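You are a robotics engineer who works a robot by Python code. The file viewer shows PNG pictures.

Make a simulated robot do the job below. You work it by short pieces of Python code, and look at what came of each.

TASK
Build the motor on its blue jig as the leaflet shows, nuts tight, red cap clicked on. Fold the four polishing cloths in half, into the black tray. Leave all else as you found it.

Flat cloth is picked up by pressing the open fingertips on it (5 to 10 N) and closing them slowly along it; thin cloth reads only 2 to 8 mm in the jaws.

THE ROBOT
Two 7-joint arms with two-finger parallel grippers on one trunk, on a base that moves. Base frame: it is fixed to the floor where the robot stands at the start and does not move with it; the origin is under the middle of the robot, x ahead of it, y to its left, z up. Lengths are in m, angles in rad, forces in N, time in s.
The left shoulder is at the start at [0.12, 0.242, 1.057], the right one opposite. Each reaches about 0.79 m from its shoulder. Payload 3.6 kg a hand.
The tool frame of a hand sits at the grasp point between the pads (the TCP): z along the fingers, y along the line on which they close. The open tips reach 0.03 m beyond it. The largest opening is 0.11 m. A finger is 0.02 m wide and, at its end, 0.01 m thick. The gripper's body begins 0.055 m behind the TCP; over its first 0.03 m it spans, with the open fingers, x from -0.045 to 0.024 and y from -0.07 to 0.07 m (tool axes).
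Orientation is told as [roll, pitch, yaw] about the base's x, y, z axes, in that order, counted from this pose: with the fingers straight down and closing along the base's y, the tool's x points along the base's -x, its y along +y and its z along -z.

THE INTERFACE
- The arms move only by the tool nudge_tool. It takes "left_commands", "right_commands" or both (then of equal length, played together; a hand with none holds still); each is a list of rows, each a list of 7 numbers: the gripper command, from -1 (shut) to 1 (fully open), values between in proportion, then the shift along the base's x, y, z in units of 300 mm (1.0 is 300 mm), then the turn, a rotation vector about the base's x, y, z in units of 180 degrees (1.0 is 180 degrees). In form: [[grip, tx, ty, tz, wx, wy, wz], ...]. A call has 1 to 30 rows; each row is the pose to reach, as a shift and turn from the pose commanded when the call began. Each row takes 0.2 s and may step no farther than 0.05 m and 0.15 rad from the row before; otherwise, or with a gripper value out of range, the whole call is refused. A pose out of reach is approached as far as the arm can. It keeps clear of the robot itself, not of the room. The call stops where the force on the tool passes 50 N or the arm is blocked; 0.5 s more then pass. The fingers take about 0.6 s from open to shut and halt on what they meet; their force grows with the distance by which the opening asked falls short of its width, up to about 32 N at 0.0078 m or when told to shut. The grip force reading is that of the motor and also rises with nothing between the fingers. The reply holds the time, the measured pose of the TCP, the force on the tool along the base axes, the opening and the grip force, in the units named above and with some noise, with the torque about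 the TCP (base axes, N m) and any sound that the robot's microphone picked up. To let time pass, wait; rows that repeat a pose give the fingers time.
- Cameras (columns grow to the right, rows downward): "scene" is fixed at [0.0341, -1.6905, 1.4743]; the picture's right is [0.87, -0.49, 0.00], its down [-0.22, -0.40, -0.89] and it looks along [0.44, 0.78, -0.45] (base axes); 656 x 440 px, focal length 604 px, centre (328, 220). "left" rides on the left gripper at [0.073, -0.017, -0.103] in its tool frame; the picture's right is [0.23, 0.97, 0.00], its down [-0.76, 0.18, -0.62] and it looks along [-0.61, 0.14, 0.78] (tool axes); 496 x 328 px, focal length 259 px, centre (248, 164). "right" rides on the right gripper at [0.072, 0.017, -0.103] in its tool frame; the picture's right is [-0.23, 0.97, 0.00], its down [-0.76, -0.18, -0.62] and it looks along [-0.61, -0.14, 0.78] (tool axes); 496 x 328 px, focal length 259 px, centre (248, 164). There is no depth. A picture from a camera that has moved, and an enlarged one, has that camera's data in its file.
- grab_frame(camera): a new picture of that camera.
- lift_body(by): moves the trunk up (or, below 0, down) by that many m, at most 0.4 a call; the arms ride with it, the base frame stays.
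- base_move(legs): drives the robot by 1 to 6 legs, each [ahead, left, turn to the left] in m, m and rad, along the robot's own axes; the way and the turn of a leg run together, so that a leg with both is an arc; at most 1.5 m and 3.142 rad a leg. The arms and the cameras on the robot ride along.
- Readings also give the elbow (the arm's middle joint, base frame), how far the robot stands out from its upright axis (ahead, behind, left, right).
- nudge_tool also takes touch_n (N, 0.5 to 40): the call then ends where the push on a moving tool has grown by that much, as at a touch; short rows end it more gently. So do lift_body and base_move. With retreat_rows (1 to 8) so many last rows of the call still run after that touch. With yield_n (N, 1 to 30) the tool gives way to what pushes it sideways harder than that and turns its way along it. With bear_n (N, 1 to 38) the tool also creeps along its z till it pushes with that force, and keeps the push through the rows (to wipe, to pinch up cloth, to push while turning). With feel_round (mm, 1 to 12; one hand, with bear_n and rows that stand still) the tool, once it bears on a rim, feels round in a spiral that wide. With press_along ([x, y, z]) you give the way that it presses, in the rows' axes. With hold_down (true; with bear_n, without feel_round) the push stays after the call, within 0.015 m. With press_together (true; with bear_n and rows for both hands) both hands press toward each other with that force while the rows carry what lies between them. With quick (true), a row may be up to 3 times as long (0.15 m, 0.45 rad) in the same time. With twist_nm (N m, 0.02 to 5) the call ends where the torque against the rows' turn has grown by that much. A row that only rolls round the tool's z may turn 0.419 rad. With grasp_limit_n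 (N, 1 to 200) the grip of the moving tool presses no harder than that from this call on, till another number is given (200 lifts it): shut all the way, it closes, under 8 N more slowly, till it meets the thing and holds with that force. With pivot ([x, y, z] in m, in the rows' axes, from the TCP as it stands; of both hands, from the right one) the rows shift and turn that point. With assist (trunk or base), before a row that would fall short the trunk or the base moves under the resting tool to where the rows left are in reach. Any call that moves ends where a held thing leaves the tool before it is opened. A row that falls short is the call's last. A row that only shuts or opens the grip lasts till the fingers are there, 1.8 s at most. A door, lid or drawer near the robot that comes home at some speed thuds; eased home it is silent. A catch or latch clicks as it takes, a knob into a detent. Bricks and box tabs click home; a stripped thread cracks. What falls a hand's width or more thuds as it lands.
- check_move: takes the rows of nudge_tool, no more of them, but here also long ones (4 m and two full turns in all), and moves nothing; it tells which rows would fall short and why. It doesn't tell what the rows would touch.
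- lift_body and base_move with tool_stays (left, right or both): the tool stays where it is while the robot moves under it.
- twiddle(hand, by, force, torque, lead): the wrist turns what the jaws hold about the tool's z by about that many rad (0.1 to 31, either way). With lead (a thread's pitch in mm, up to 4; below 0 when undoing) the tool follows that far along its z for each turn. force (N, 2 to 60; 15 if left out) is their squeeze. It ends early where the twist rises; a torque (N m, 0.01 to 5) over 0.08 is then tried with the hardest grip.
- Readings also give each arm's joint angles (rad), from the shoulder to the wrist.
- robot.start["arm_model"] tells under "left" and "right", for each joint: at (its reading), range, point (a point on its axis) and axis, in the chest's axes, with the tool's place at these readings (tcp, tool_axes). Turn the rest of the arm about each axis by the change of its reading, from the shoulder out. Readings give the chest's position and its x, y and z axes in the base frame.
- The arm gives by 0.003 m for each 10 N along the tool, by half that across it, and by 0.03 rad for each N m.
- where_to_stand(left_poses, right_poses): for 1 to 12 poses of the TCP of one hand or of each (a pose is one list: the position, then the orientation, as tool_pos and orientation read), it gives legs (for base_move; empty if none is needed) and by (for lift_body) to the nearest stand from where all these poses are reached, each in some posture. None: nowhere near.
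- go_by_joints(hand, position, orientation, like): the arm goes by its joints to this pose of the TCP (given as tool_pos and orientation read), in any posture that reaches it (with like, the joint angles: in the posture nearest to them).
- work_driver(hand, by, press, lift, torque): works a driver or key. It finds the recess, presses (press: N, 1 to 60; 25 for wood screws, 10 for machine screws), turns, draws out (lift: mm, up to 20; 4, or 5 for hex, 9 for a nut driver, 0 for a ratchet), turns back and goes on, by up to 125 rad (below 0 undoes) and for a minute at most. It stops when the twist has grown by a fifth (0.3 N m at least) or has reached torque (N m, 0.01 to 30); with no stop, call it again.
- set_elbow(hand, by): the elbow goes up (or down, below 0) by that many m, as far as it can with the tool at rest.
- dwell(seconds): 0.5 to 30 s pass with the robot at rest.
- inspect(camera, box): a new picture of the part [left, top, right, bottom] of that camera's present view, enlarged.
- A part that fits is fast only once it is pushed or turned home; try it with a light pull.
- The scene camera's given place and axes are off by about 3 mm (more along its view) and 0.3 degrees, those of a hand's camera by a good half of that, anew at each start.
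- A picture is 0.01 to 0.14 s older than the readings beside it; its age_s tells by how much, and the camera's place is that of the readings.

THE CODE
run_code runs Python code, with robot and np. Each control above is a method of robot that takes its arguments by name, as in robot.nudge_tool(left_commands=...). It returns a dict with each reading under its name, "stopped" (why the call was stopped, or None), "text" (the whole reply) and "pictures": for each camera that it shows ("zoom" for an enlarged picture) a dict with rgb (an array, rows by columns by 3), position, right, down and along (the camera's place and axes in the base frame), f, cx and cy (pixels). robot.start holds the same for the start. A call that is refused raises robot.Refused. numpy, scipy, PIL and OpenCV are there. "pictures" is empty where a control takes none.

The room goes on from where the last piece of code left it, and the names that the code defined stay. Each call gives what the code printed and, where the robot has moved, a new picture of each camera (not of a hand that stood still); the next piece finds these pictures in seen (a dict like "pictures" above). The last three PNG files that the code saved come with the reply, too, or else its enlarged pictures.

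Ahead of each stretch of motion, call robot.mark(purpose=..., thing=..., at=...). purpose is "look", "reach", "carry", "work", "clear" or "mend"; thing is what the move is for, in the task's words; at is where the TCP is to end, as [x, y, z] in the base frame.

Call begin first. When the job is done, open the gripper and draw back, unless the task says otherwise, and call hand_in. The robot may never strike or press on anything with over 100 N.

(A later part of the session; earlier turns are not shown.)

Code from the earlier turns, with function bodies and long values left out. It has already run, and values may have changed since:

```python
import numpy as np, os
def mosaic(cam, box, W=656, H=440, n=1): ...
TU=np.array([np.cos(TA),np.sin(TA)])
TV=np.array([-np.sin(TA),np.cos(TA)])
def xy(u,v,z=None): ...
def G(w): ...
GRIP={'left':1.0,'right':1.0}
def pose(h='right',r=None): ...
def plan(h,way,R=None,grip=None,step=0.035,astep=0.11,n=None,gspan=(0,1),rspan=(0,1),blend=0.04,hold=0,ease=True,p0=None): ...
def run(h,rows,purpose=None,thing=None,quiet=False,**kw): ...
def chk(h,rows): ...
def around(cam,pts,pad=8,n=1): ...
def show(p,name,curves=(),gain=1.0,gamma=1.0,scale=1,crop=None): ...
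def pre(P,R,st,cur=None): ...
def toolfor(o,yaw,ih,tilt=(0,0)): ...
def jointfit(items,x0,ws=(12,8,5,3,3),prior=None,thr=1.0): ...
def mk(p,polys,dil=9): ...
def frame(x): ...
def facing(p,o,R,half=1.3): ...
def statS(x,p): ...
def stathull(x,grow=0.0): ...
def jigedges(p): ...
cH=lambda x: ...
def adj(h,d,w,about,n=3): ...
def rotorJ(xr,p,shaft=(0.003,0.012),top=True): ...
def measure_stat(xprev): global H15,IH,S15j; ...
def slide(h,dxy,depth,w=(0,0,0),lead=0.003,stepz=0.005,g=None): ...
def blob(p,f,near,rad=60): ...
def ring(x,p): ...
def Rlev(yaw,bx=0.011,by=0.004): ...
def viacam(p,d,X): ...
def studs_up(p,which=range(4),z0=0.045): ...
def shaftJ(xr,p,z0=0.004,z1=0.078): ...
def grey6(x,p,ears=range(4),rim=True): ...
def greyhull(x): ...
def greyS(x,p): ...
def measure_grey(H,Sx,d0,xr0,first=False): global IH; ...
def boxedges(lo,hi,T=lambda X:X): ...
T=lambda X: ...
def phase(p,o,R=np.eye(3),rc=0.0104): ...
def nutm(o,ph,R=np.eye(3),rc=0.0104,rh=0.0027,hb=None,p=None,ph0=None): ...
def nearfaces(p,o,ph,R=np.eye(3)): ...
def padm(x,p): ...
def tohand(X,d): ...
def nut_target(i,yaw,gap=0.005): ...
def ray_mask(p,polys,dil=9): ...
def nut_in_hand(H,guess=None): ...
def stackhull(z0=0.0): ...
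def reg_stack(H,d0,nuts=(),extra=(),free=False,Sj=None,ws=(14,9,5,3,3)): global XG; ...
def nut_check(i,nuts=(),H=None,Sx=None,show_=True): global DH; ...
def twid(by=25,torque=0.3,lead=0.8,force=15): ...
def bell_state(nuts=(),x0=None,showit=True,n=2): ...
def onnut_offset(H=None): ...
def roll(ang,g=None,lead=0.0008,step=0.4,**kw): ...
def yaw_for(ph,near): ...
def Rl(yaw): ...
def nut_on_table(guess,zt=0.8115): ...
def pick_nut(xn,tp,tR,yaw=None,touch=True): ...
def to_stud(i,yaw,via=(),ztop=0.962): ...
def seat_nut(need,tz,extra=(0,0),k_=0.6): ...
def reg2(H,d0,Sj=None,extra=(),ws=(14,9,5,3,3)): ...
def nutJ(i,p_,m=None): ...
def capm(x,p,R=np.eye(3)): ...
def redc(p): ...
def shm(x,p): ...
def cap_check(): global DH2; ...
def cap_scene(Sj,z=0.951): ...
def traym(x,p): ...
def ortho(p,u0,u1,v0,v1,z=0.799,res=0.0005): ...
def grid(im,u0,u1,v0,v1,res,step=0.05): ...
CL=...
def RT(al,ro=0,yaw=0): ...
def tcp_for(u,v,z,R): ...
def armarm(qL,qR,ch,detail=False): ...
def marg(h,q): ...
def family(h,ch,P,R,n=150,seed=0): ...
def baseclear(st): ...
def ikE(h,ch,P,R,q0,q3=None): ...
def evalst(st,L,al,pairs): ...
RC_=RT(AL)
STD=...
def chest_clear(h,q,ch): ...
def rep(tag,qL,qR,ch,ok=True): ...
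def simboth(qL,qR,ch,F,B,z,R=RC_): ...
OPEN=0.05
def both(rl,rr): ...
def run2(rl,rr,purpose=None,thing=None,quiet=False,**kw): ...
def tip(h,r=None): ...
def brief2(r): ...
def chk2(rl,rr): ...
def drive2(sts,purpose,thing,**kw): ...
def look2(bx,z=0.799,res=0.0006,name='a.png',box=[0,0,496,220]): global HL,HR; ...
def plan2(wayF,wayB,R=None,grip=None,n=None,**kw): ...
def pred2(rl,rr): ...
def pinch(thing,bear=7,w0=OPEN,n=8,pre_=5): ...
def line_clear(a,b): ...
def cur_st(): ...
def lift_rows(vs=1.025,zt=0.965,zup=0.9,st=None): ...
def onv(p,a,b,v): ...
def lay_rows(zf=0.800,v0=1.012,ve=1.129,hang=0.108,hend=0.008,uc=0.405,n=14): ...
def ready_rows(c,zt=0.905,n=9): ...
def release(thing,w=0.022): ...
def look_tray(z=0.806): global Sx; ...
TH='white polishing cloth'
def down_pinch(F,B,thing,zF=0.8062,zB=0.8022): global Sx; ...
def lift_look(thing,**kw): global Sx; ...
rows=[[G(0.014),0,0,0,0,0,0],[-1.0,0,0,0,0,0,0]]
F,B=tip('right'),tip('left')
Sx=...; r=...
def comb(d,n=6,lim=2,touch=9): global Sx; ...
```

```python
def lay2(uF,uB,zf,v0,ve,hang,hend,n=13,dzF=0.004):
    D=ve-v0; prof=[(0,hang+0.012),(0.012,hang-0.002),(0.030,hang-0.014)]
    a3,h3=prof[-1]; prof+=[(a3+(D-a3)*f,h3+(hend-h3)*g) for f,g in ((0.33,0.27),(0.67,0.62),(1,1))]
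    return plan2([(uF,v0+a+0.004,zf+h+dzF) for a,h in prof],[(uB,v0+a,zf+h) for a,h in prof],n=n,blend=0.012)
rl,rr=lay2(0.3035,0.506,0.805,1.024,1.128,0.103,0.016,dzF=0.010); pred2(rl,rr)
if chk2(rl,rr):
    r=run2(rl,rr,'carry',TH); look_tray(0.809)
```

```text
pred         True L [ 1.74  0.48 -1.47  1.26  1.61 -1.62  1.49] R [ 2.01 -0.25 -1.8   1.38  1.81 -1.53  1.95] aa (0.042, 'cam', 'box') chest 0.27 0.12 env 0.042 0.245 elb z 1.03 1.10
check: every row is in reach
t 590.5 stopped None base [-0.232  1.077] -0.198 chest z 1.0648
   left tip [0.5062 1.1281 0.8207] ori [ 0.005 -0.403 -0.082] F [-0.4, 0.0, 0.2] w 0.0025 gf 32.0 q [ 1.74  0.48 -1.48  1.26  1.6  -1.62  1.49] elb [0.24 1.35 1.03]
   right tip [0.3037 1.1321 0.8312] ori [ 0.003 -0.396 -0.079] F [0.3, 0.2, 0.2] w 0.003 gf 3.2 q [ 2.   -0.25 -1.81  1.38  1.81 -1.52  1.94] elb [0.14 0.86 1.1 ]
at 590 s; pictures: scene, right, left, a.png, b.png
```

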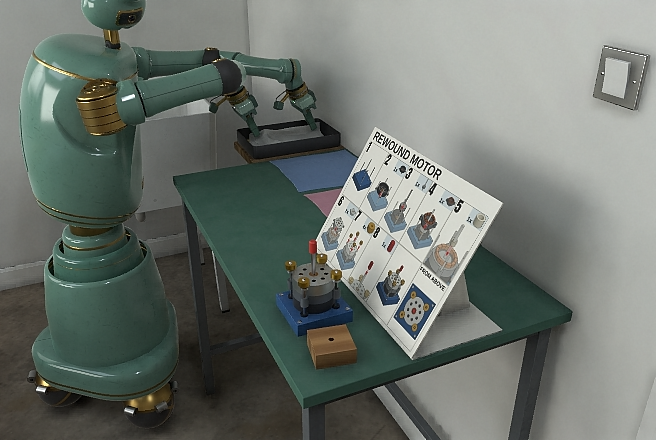

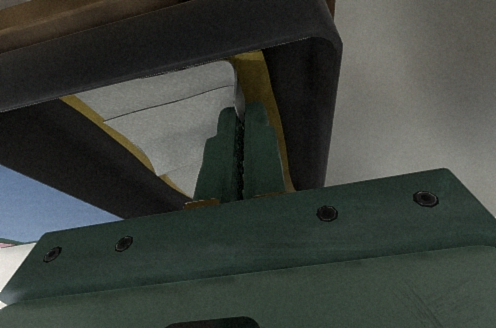

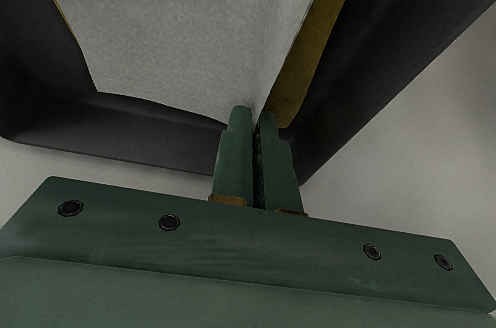

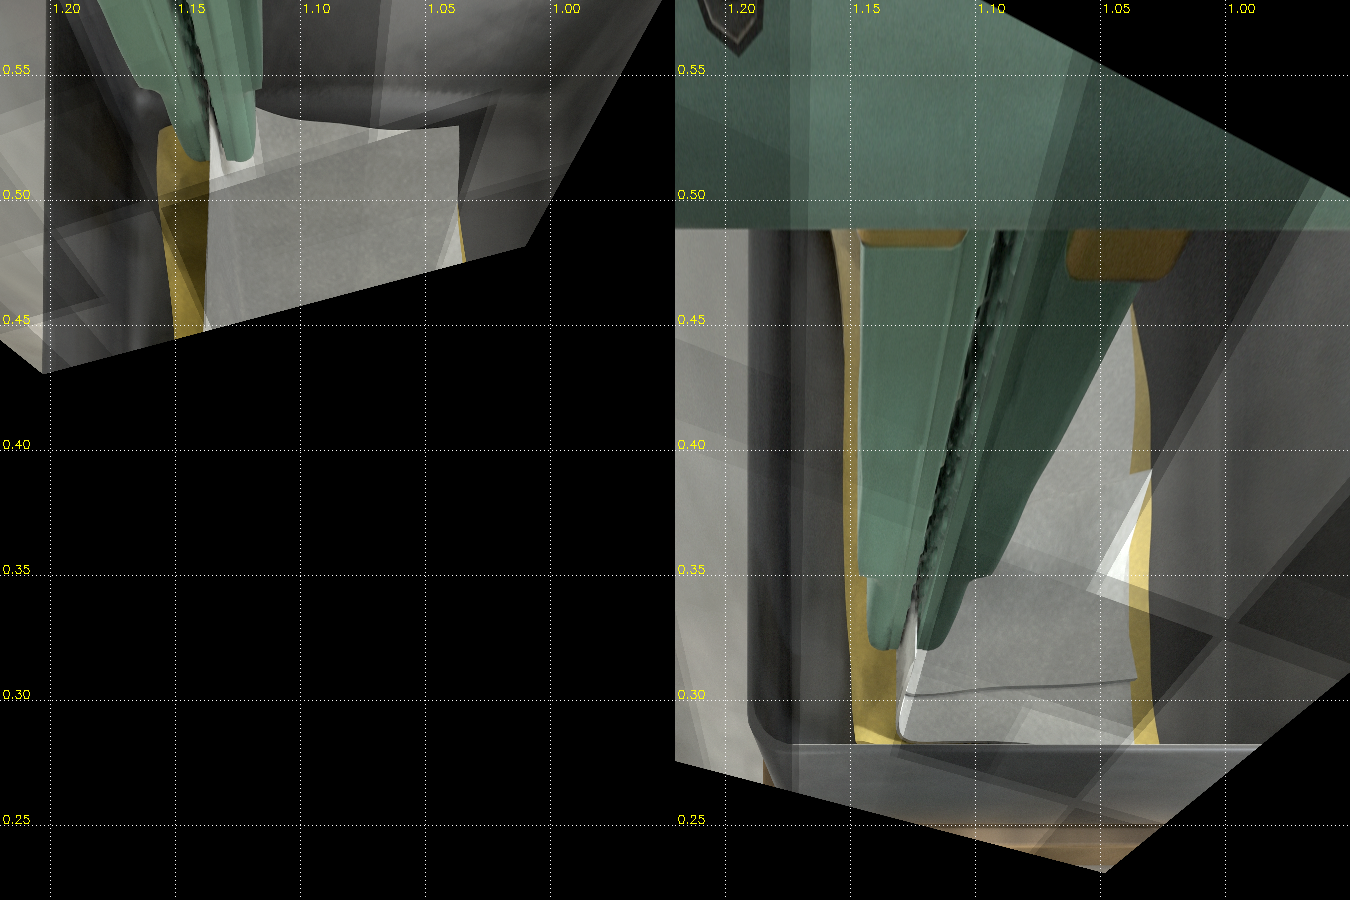

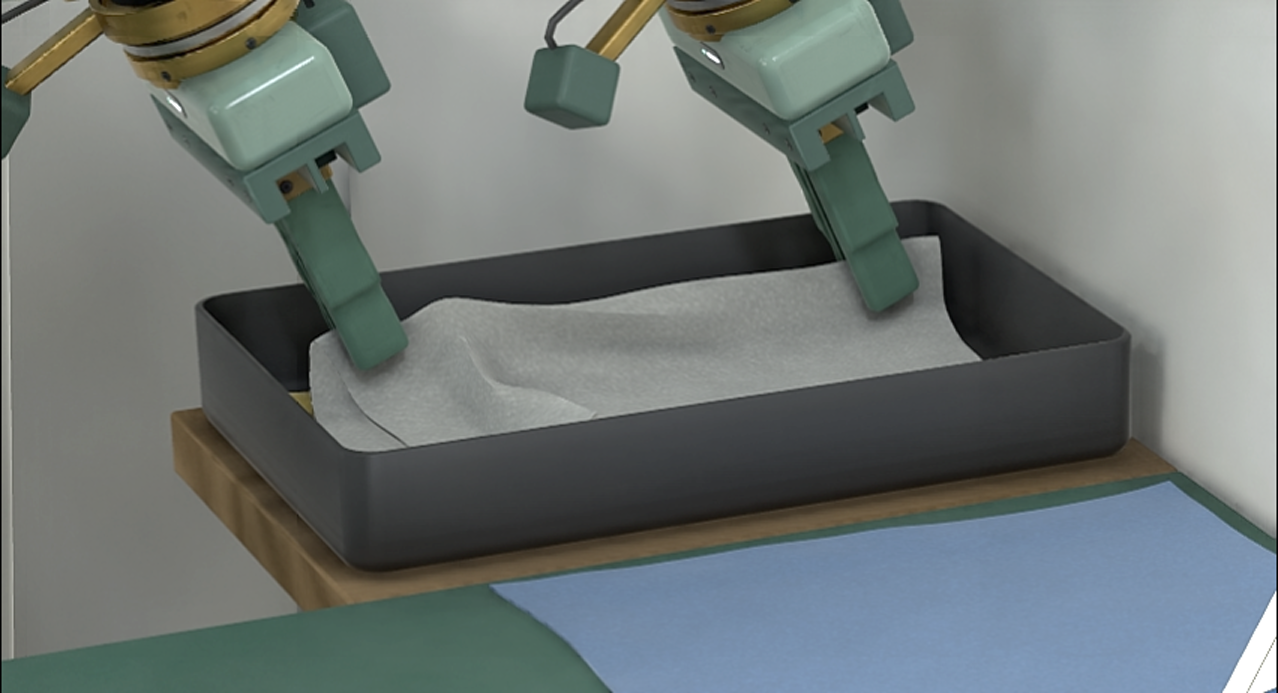

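```python
rows=[[G(0.022),0,0,0,0,0,0]]; run2(rows,rows,'clear',TH,quiet=True,grasp_limit_n=200)
F,B=tip('right'),tip('left')
rl,rr=plan2([(F[0],F[1]+0.006,0.865),(0.30,1.07,0.88)],[(B[0],B[1]+0.006,0.862),(0.505,1.075,0.90)],n=7,blend=0.02); pred2(rl,rr)
if chk2(rl,rr):
    run2(rl,rr,'clear',TH); look_tray(0.809)
```

```text
pred         True L [ 1.88  0.33 -1.46  1.13  1.76 -1.78  1.55] R [ 2.11 -0.04 -1.76  1.6   1.89 -1.57  1.94] aa (0.036, 'cam', 'box') chest 0.26 0.12 env 0.044 0.248 elb z 1.07 1.13
check: every row is in reach
t 592.9 stopped None base [-0.232  1.077] -0.198 chest z 1.0648
   left tip [0.505  1.0749 0.9004] ori [-0.002 -0.398 -0.087] F [0.2, 0.0, 0.0] w 0.0216 gf 0.0 q [ 1.87  0.33 -1.44  1.13  1.75 -1.78  1.54] elb [0.25 1.3  1.07]
   right tip [0.2994 1.0698 0.8792] ori [ 0.    -0.403 -0.084] F [-0.6, 0.2, 0.2] w 0.0221 gf 0.1 q [ 2.12 -0.04 -1.76  1.6   1.88 -1.57  1.96] elb [0.14 0.8  1.14]
at 593 s; pictures: scene, right, left, a.png, b.png
```

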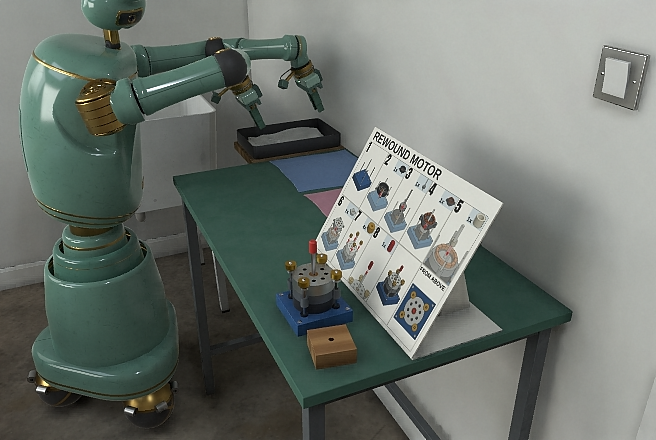

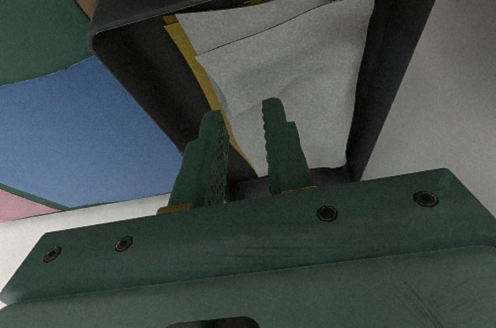

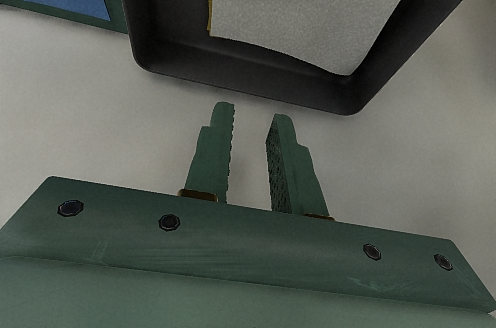

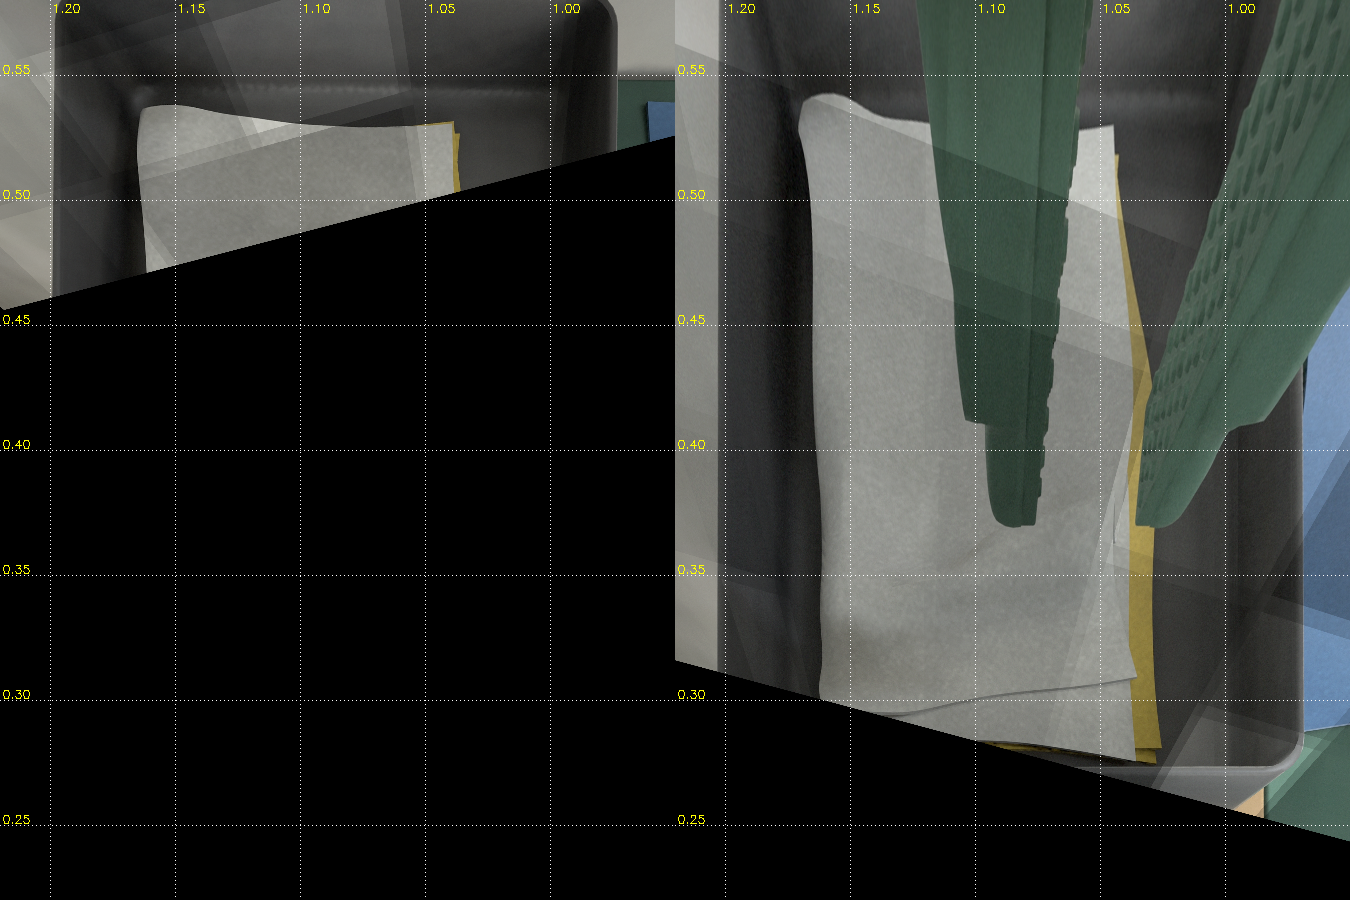

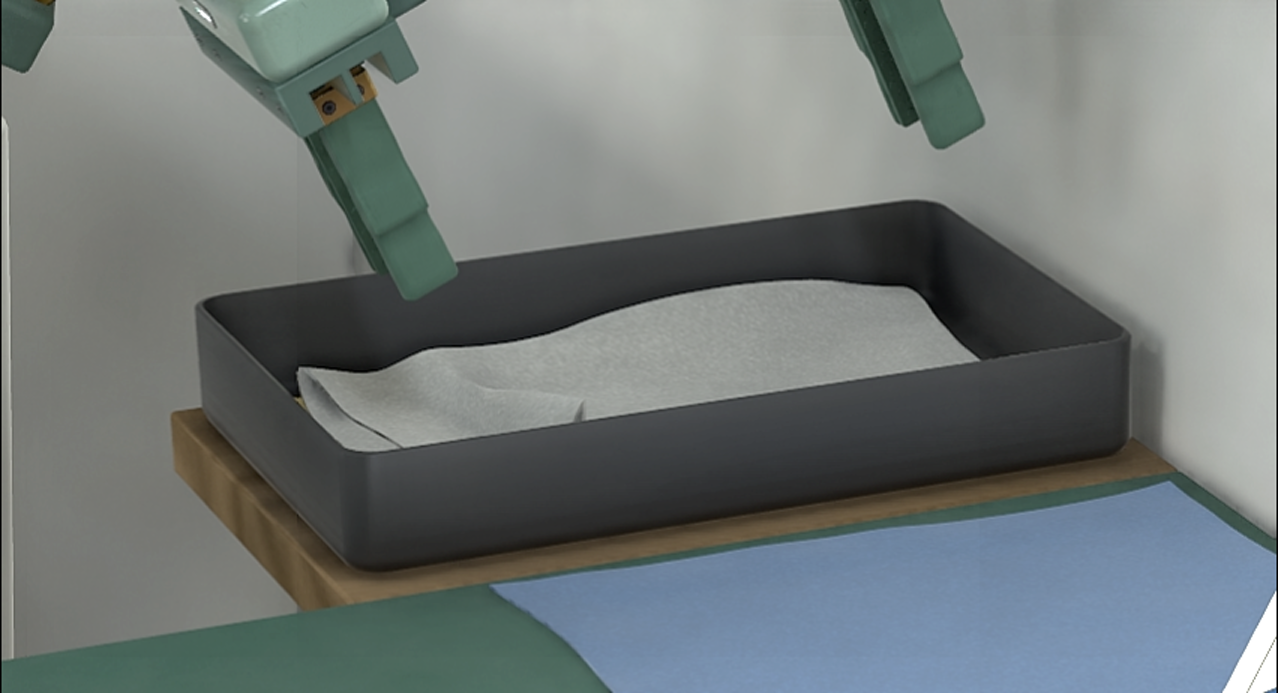

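```python
rr=plan('right',[tcp_for(0.327,1.054,0.85,RC_),tcp_for(0.327,1.054,0.8165,RC_)],RC_,grip=G(0.003),gspan=(0,0.5),n=6,blend=0.015)
if chk('right',rr):
    r=run('right',rr,'mend',TH,quiet=True); brief2(r)
    g=GRIP['right']; D=-0.014*np.r_[TU,0]
    rows=[[g,0,0,0,0,0,0]]*3+[[g]+list(D*f/.3)+[0,0,0] for f in (0.25,0.5,0.75,1)]
    r=run('right',rows,'mend',TH,quiet=True,bear_n=1.5,press_along=[0,0,-1]); brief2(r)
    look_tray(0.809)
```

```text
check: every row is in reach
t 594.4 stopped None base [-0.232  1.077] -0.198 chest z 1.0647
   left tip [0.5052 1.0752 0.9003] ori [-0.004 -0.398 -0.087] F [0.2, 0.1, -0.1] w 0.0216 gf 0.0 q [ 1.87  0.33 -1.44  1.13  1.75 -1.78  1.54] elb [0.25 1.3  1.07]
   right tip [0.3274 1.054  0.8172] ori [-0.002 -0.401 -0.084] F [-0.5, 0.4, 0.4] w 0.0021 gf 0.1 q [ 1.97 -0.03 -1.82  1.52  1.72 -1.48  1.86] elb [0.15 0.79 1.09]
t 596.3 stopped None base [-0.232  1.077] -0.198 chest z 1.0648
   left tip [0.5051 1.0752 0.9003] ori [-0.004 -0.398 -0.087] F [0.2, 0.0, -0.1] w 0.0216 gf 0.0 q [ 1.87  0.33 -1.44  1.13  1.75 -1.78  1.54] elb [0.25 1.3  1.07]
   right tip [0.313  1.054  0.8143] ori [ 0.    -0.401 -0.084] F [-0.3, 0.2, 0.4] w 0.0021 gf 0.0 q [ 1.98 -0.02 -1.83  1.58  1.71 -1.48  1.92] elb [0.15 0.79 1.09]
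at 596 s; pictures: scene, right, a.png, b.png
```

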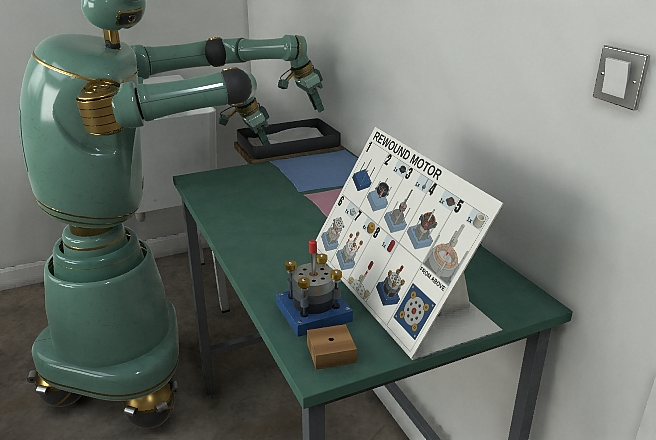

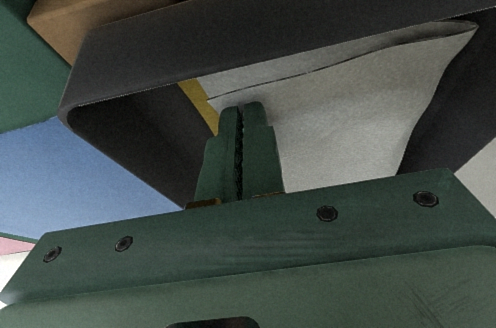

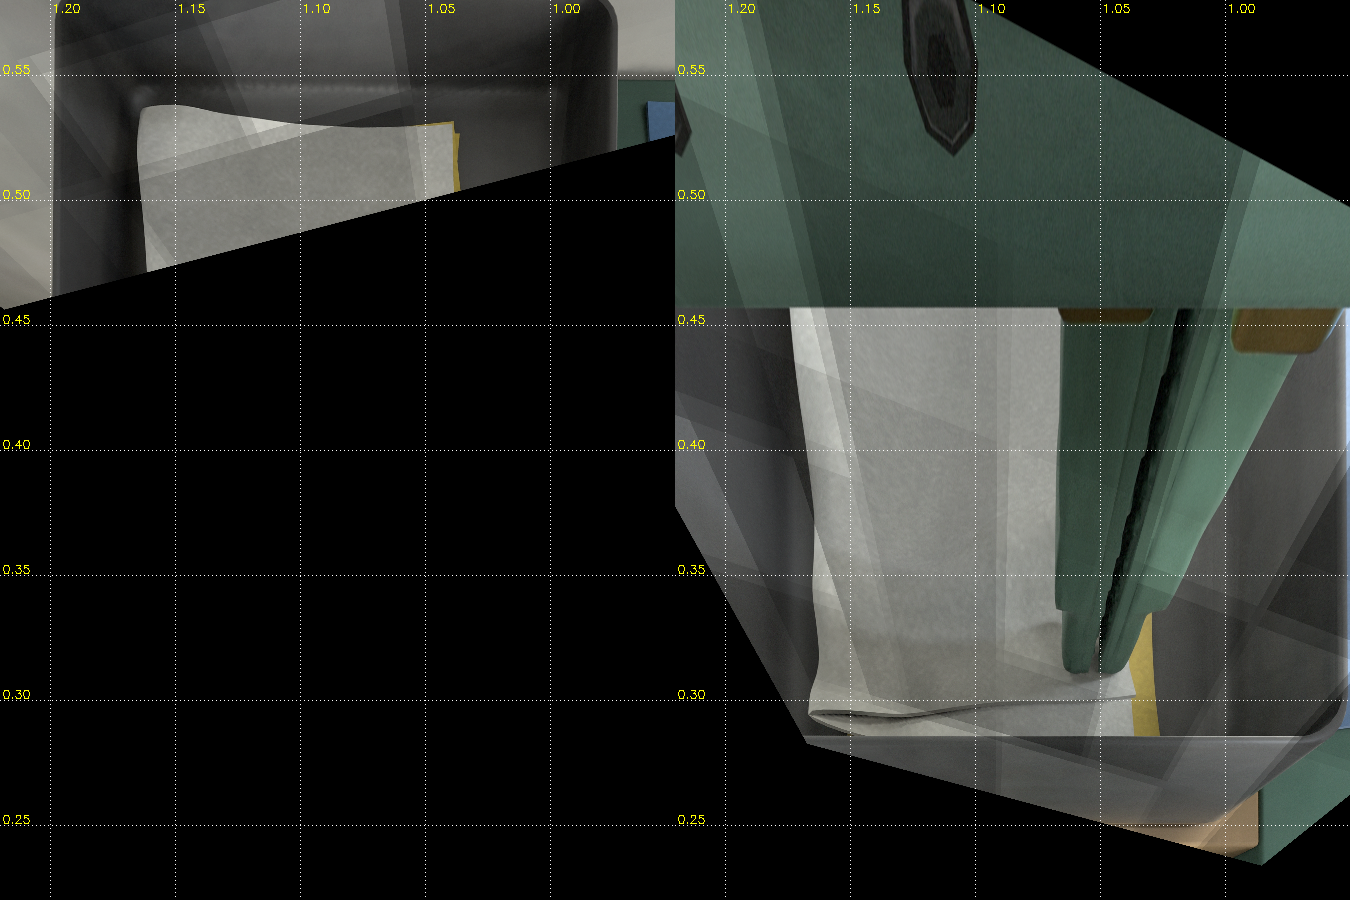

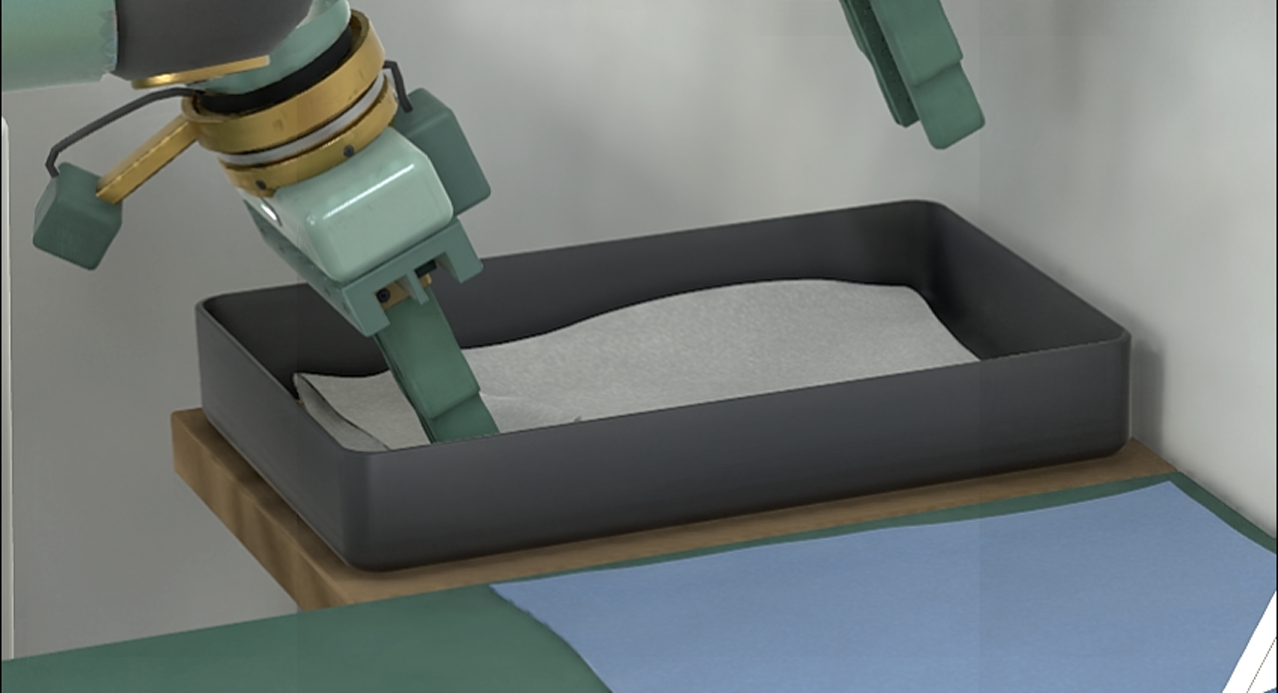

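```python
g=GRIP['right']; D=-0.022*np.r_[TU,0]
rows=[[g,0,0,0,0,0,0]]*2+[[g]+list(D*f/.3)+[0,0,0] for f in np.arange(1,7)/6]
r=run('right',rows,'mend',TH,quiet=True,bear_n=2.0,press_along=[0,0,-1]); brief2(r)
F=tip('right')
rr=plan('right',[tcp_for(F[0],F[1],0.84,RC_),tcp_for(0.292,1.068,0.875,RC_)],RC_,grip=G(0.03),gspan=(0.5,1),n=5,blend=0.012)
run('right',rr,'clear',TH,quiet=True); look_tray(0.809)
```

```text
t 598.4 stopped None base [-0.232  1.077] -0.198 chest z 1.0648
   left tip [0.505  1.0752 0.9003] ori [-0.004 -0.398 -0.087] F [0.2, 0.1, 0.1] w 0.0216 gf 0.0 q [ 1.87  0.33 -1.44  1.13  1.75 -1.78  1.54] elb [0.25 1.3  1.07]
   right tip [0.2914 1.0542 0.8122] ori [-0.002 -0.403 -0.084] F [0.5, 0.4, 2.2] w 0.0021 gf 0.1 q [ 1.99 -0.   -1.85  1.67  1.7  -1.5   2.01] elb [0.15 0.78 1.1 ]
at 600 s; pictures: scene, right, a.png, b.png
```

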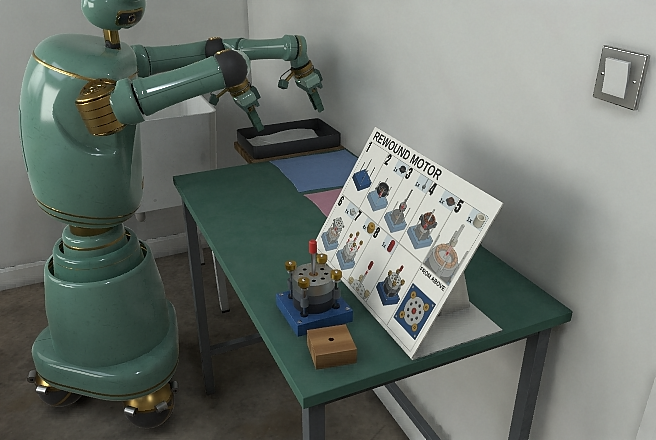

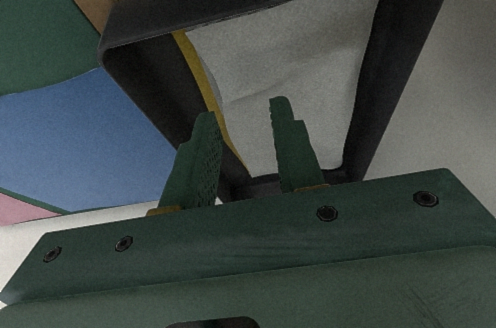

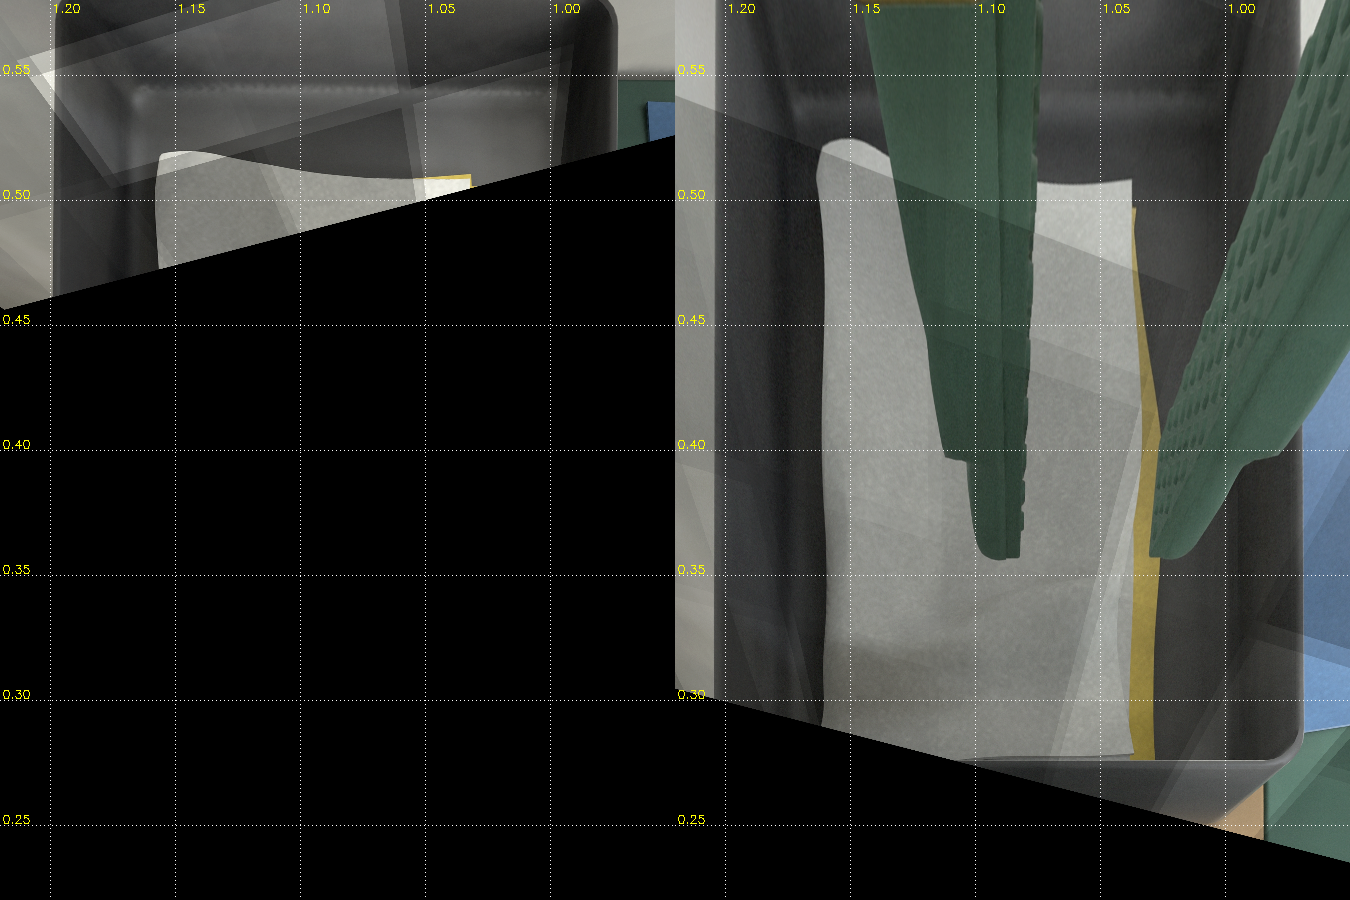

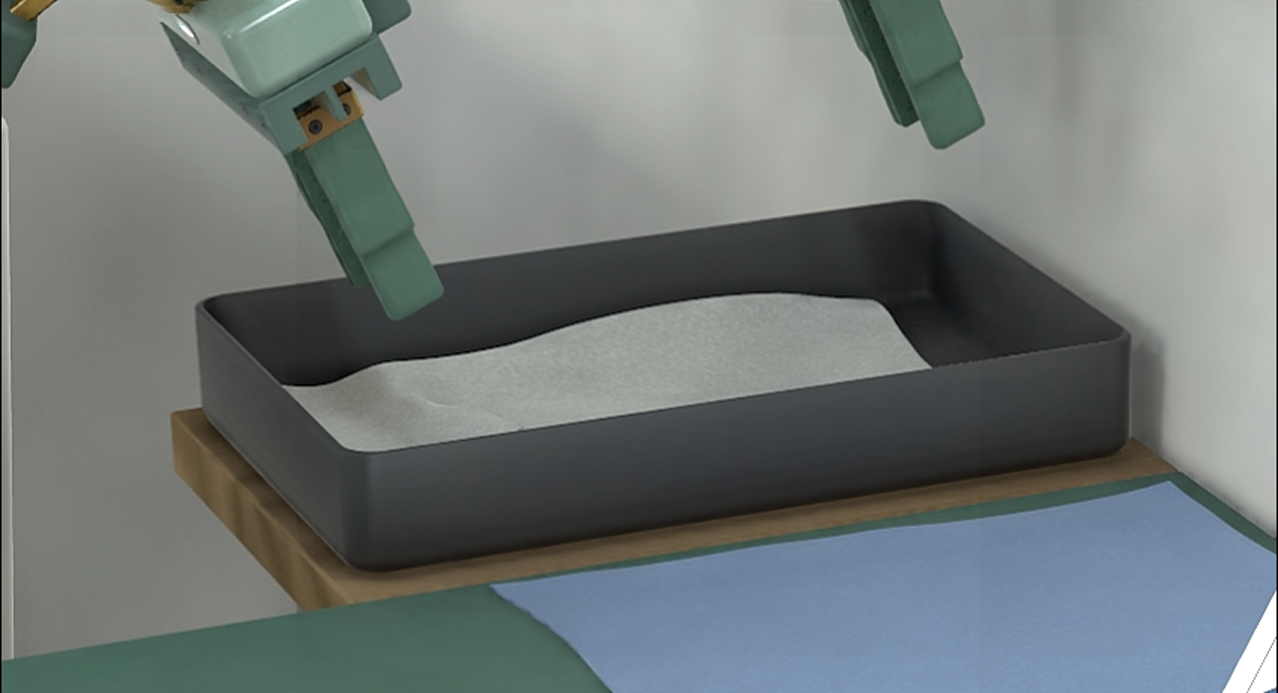

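```python
rl,rr=plan2([(0.292,1.056,0.85),(0.292,1.056,0.8135)],[(0.475,1.075,0.85),(0.475,1.075,0.812)],grip=None,n=7,blend=0.015)
for i,r_ in enumerate(rr): r_[0]=float(np.interp(i,[-1,3],[GRIP['right'],G(0.004)]))
for i,r_ in enumerate(rl): r_[0]=float(np.interp(i,[-1,3],[GRIP['left'],G(0.036)]))
pred2(rl,rr)
if chk2(rl,rr):
    r=run2(rl,rr,'mend',TH)
    g=GRIP['right']; r=run('right',[[g,0,0,0,0,0,0]]*3,'mend',TH,quiet=True,bear_n=1.5,press_along=[0,0,-1],hold_down=True); brief2(r)
    g=GRIP['left']; D=0.019*np.r_[TU,0]
    rows=[[g,0,0,0,0,0,0]]*3+[[g]+list(D*f/.3)+[0,0,0] for f in np.arange(1,7)/6]
    r=run('left',rows,'mend',TH,quiet=True,bear_n=6,press_along=[0,0,-1]); brief2(r)
    look_tray(0.809)
```

```text
pred         True L [ 1.73  0.39 -1.51  1.31  1.59 -1.66  1.66] R [ 1.99 -0.01 -1.84  1.67  1.71 -1.49  2.  ] aa (0.017, 'cam', 'box') chest 0.25 0.13 env 0.073 0.256 elb z 1.02 1.10
check: every row is in reach
t 601.6 stopped None base [-0.232  1.077] -0.198 chest z 1.0648
   left tip [0.4749 1.0755 0.8113] ori [ 0.003 -0.401 -0.081] F [0.3, 0.1, -0.1] w 0.0357 gf 0.2 q [ 1.72  0.39 -1.5   1.31  1.59 -1.66  1.66] elb [0.24 1.32 1.02]
   right tip [0.2921 1.0555 0.8135] ori [ 0.    -0.396 -0.075] F [-0.4, 0.5, 0.4] w 0.0037 gf 0.1 q [ 1.99 -0.01 -1.84  1.66  1.71 -1.49  1.99] elb [0.15 0.78 1.1 ]
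t 602.7 stopped None base [-0.232  1.077] -0.198 chest z 1.0648
   left tip [0.475  1.0756 0.8116] ori [ 0.003 -0.401 -0.081] F [0.3, 0.0, -0.2] w 0.0357 gf 0.0 q [ 1.72  0.39 -1.5   1.31  1.59 -1.66  1.66] elb [0.24 1.32 1.02]
   right tip [0.2918 1.0552 0.8128] ori [ 0.    -0.398 -0.075] F [0.0, 0.4, 1.2] w 0.0037 gf 0.1 q [ 1.99 -0.01 -1.84  1.67  1.71 -1.49  1.99] elb [0.15 0.78 1.1 ]
t 605.0 stopped None base [-0.232  1.077] -0.198 chest z 1.0648
   left tip [0.4933 1.0743 0.8077] ori [-0.002 -0.403 -0.08 ] F [-2.2, 0.8, 7.0] w 0.0354 gf 0.0 q [ 1.71  0.35 -1.48  1.2   1.57 -1.62  1.57] elb [0.24 1.31 1.02]
   right tip [0.2912 1.0552 0.8129] ori [ 0.    -0.398 -0.075] F [0.2, 0.2, 1.1] w 0.0037 gf 0.0 q [ 1.99 -0.   -1.84  1.67  1.7  -1.49  1.99] elb [0.15 0.78 1.1 ]
at 605 s; pictures: scene, right, left, a.png, b.png
```

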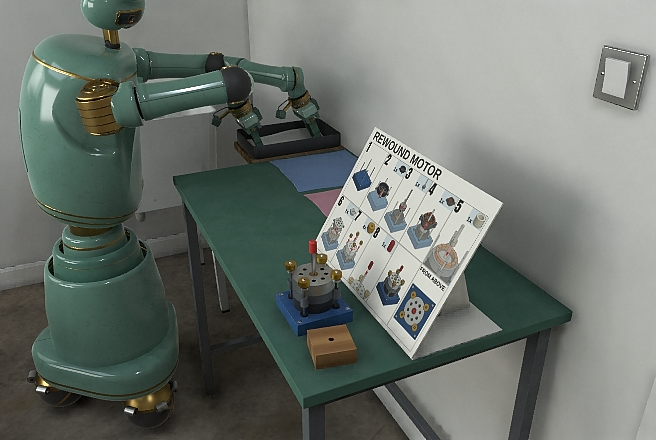

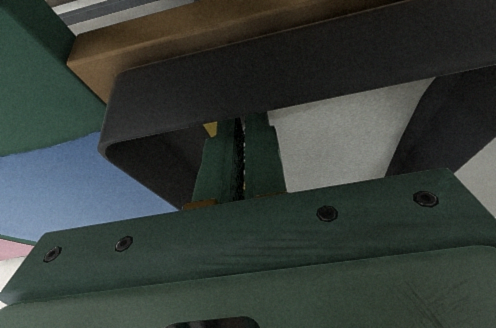

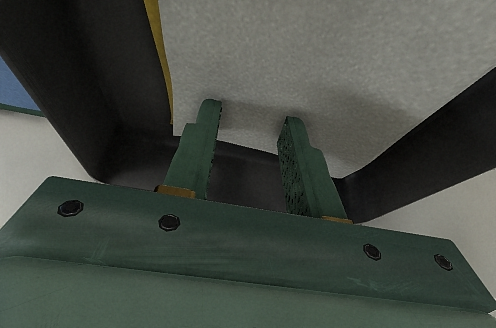

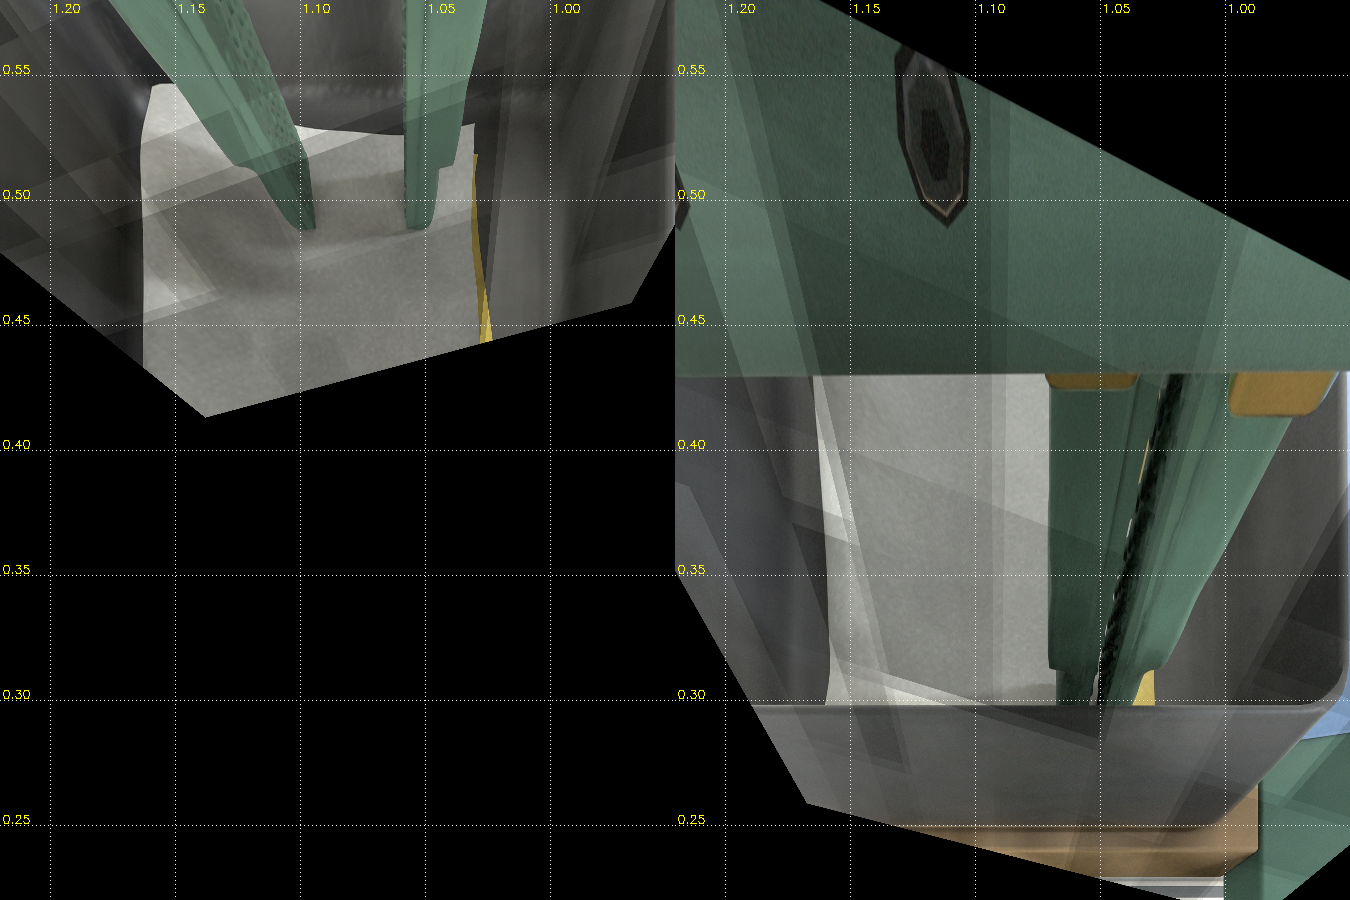

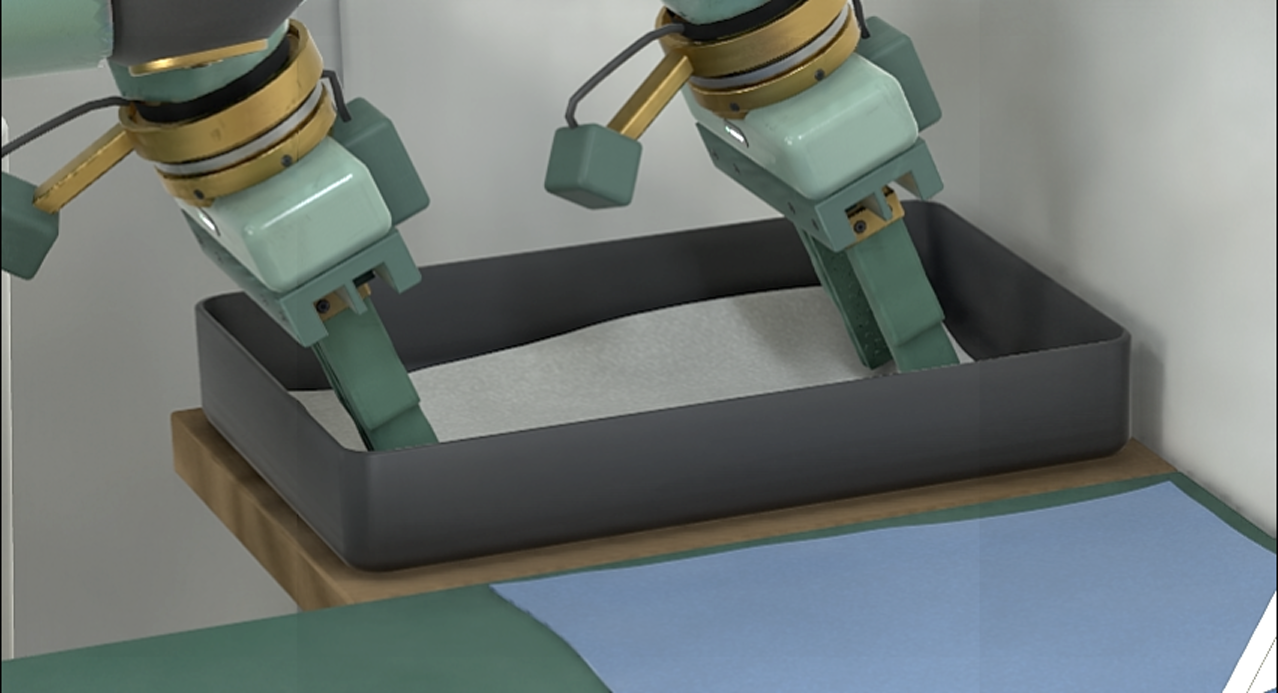

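```python
def ready_rows(c,zt=0.905,n=9,du=0.0):
    F,B=CL[c]; st=STD[c]
    PF,RF=pre(tcp_for(F[0]+du,F[1]+0.002,zt+0.002,RC_),RC_,st); PB,RB=pre(tcp_for(B[0]+du,B[1],zt-0.002,RC_),RC_,st)
    pF,pB=pose('right')[0],pose('left')[0]; up=np.array([0,0,0.06])
    return plan('left',[pB+up,PB],RB,n=n,blend=0.03,grip=G(OPEN),gspan=(0.5,1)),plan('right',[pF+up,PF],RF,n=n,blend=0.03,grip=G(OPEN),gspan=(0.5,1))
rl,rr=ready_rows('blue',zt=0.895,du=-0.055,n=7); pred2(rl,rr)
if chk2(rl,rr):
    run2(rl,rr,'clear',TH); look_tray(0.809)
print(line_clear(cur_st(),STD['blue']))
```

```text
pred         True L [ 1.86  0.41 -1.45  1.3   1.76 -1.82  1.65] R [ 2.15 -0.11 -1.73  1.54  1.94 -1.6   1.95] aa (0.027, 'cam', 'box') chest 0.26 0.11 env 0.067 0.254 elb z 1.06 1.14
check: every row is in reach
t 607.1 stopped None base [-0.232  1.077] -0.198 chest z 1.0648
   left tip [0.482  1.0856 0.8904] ori [ 0.005 -0.4   -0.077] F [0.4, -0.1, 0.0] w 0.0506 gf 0.0 q [ 1.85  0.4  -1.44  1.3   1.75 -1.82  1.66] elb [0.25 1.32 1.06]
   right tip [0.2944 1.0949 0.8967] ori [-0.003 -0.401 -0.08 ] F [-0.4, 0.3, 0.0] w 0.0501 gf 0.1 q [ 2.15 -0.11 -1.74  1.54  1.95 -1.6   1.96] elb [0.14 0.82 1.14]
0.03732333162960433
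at 607 s; pictures: scene, right, left, a.png, b.png
```

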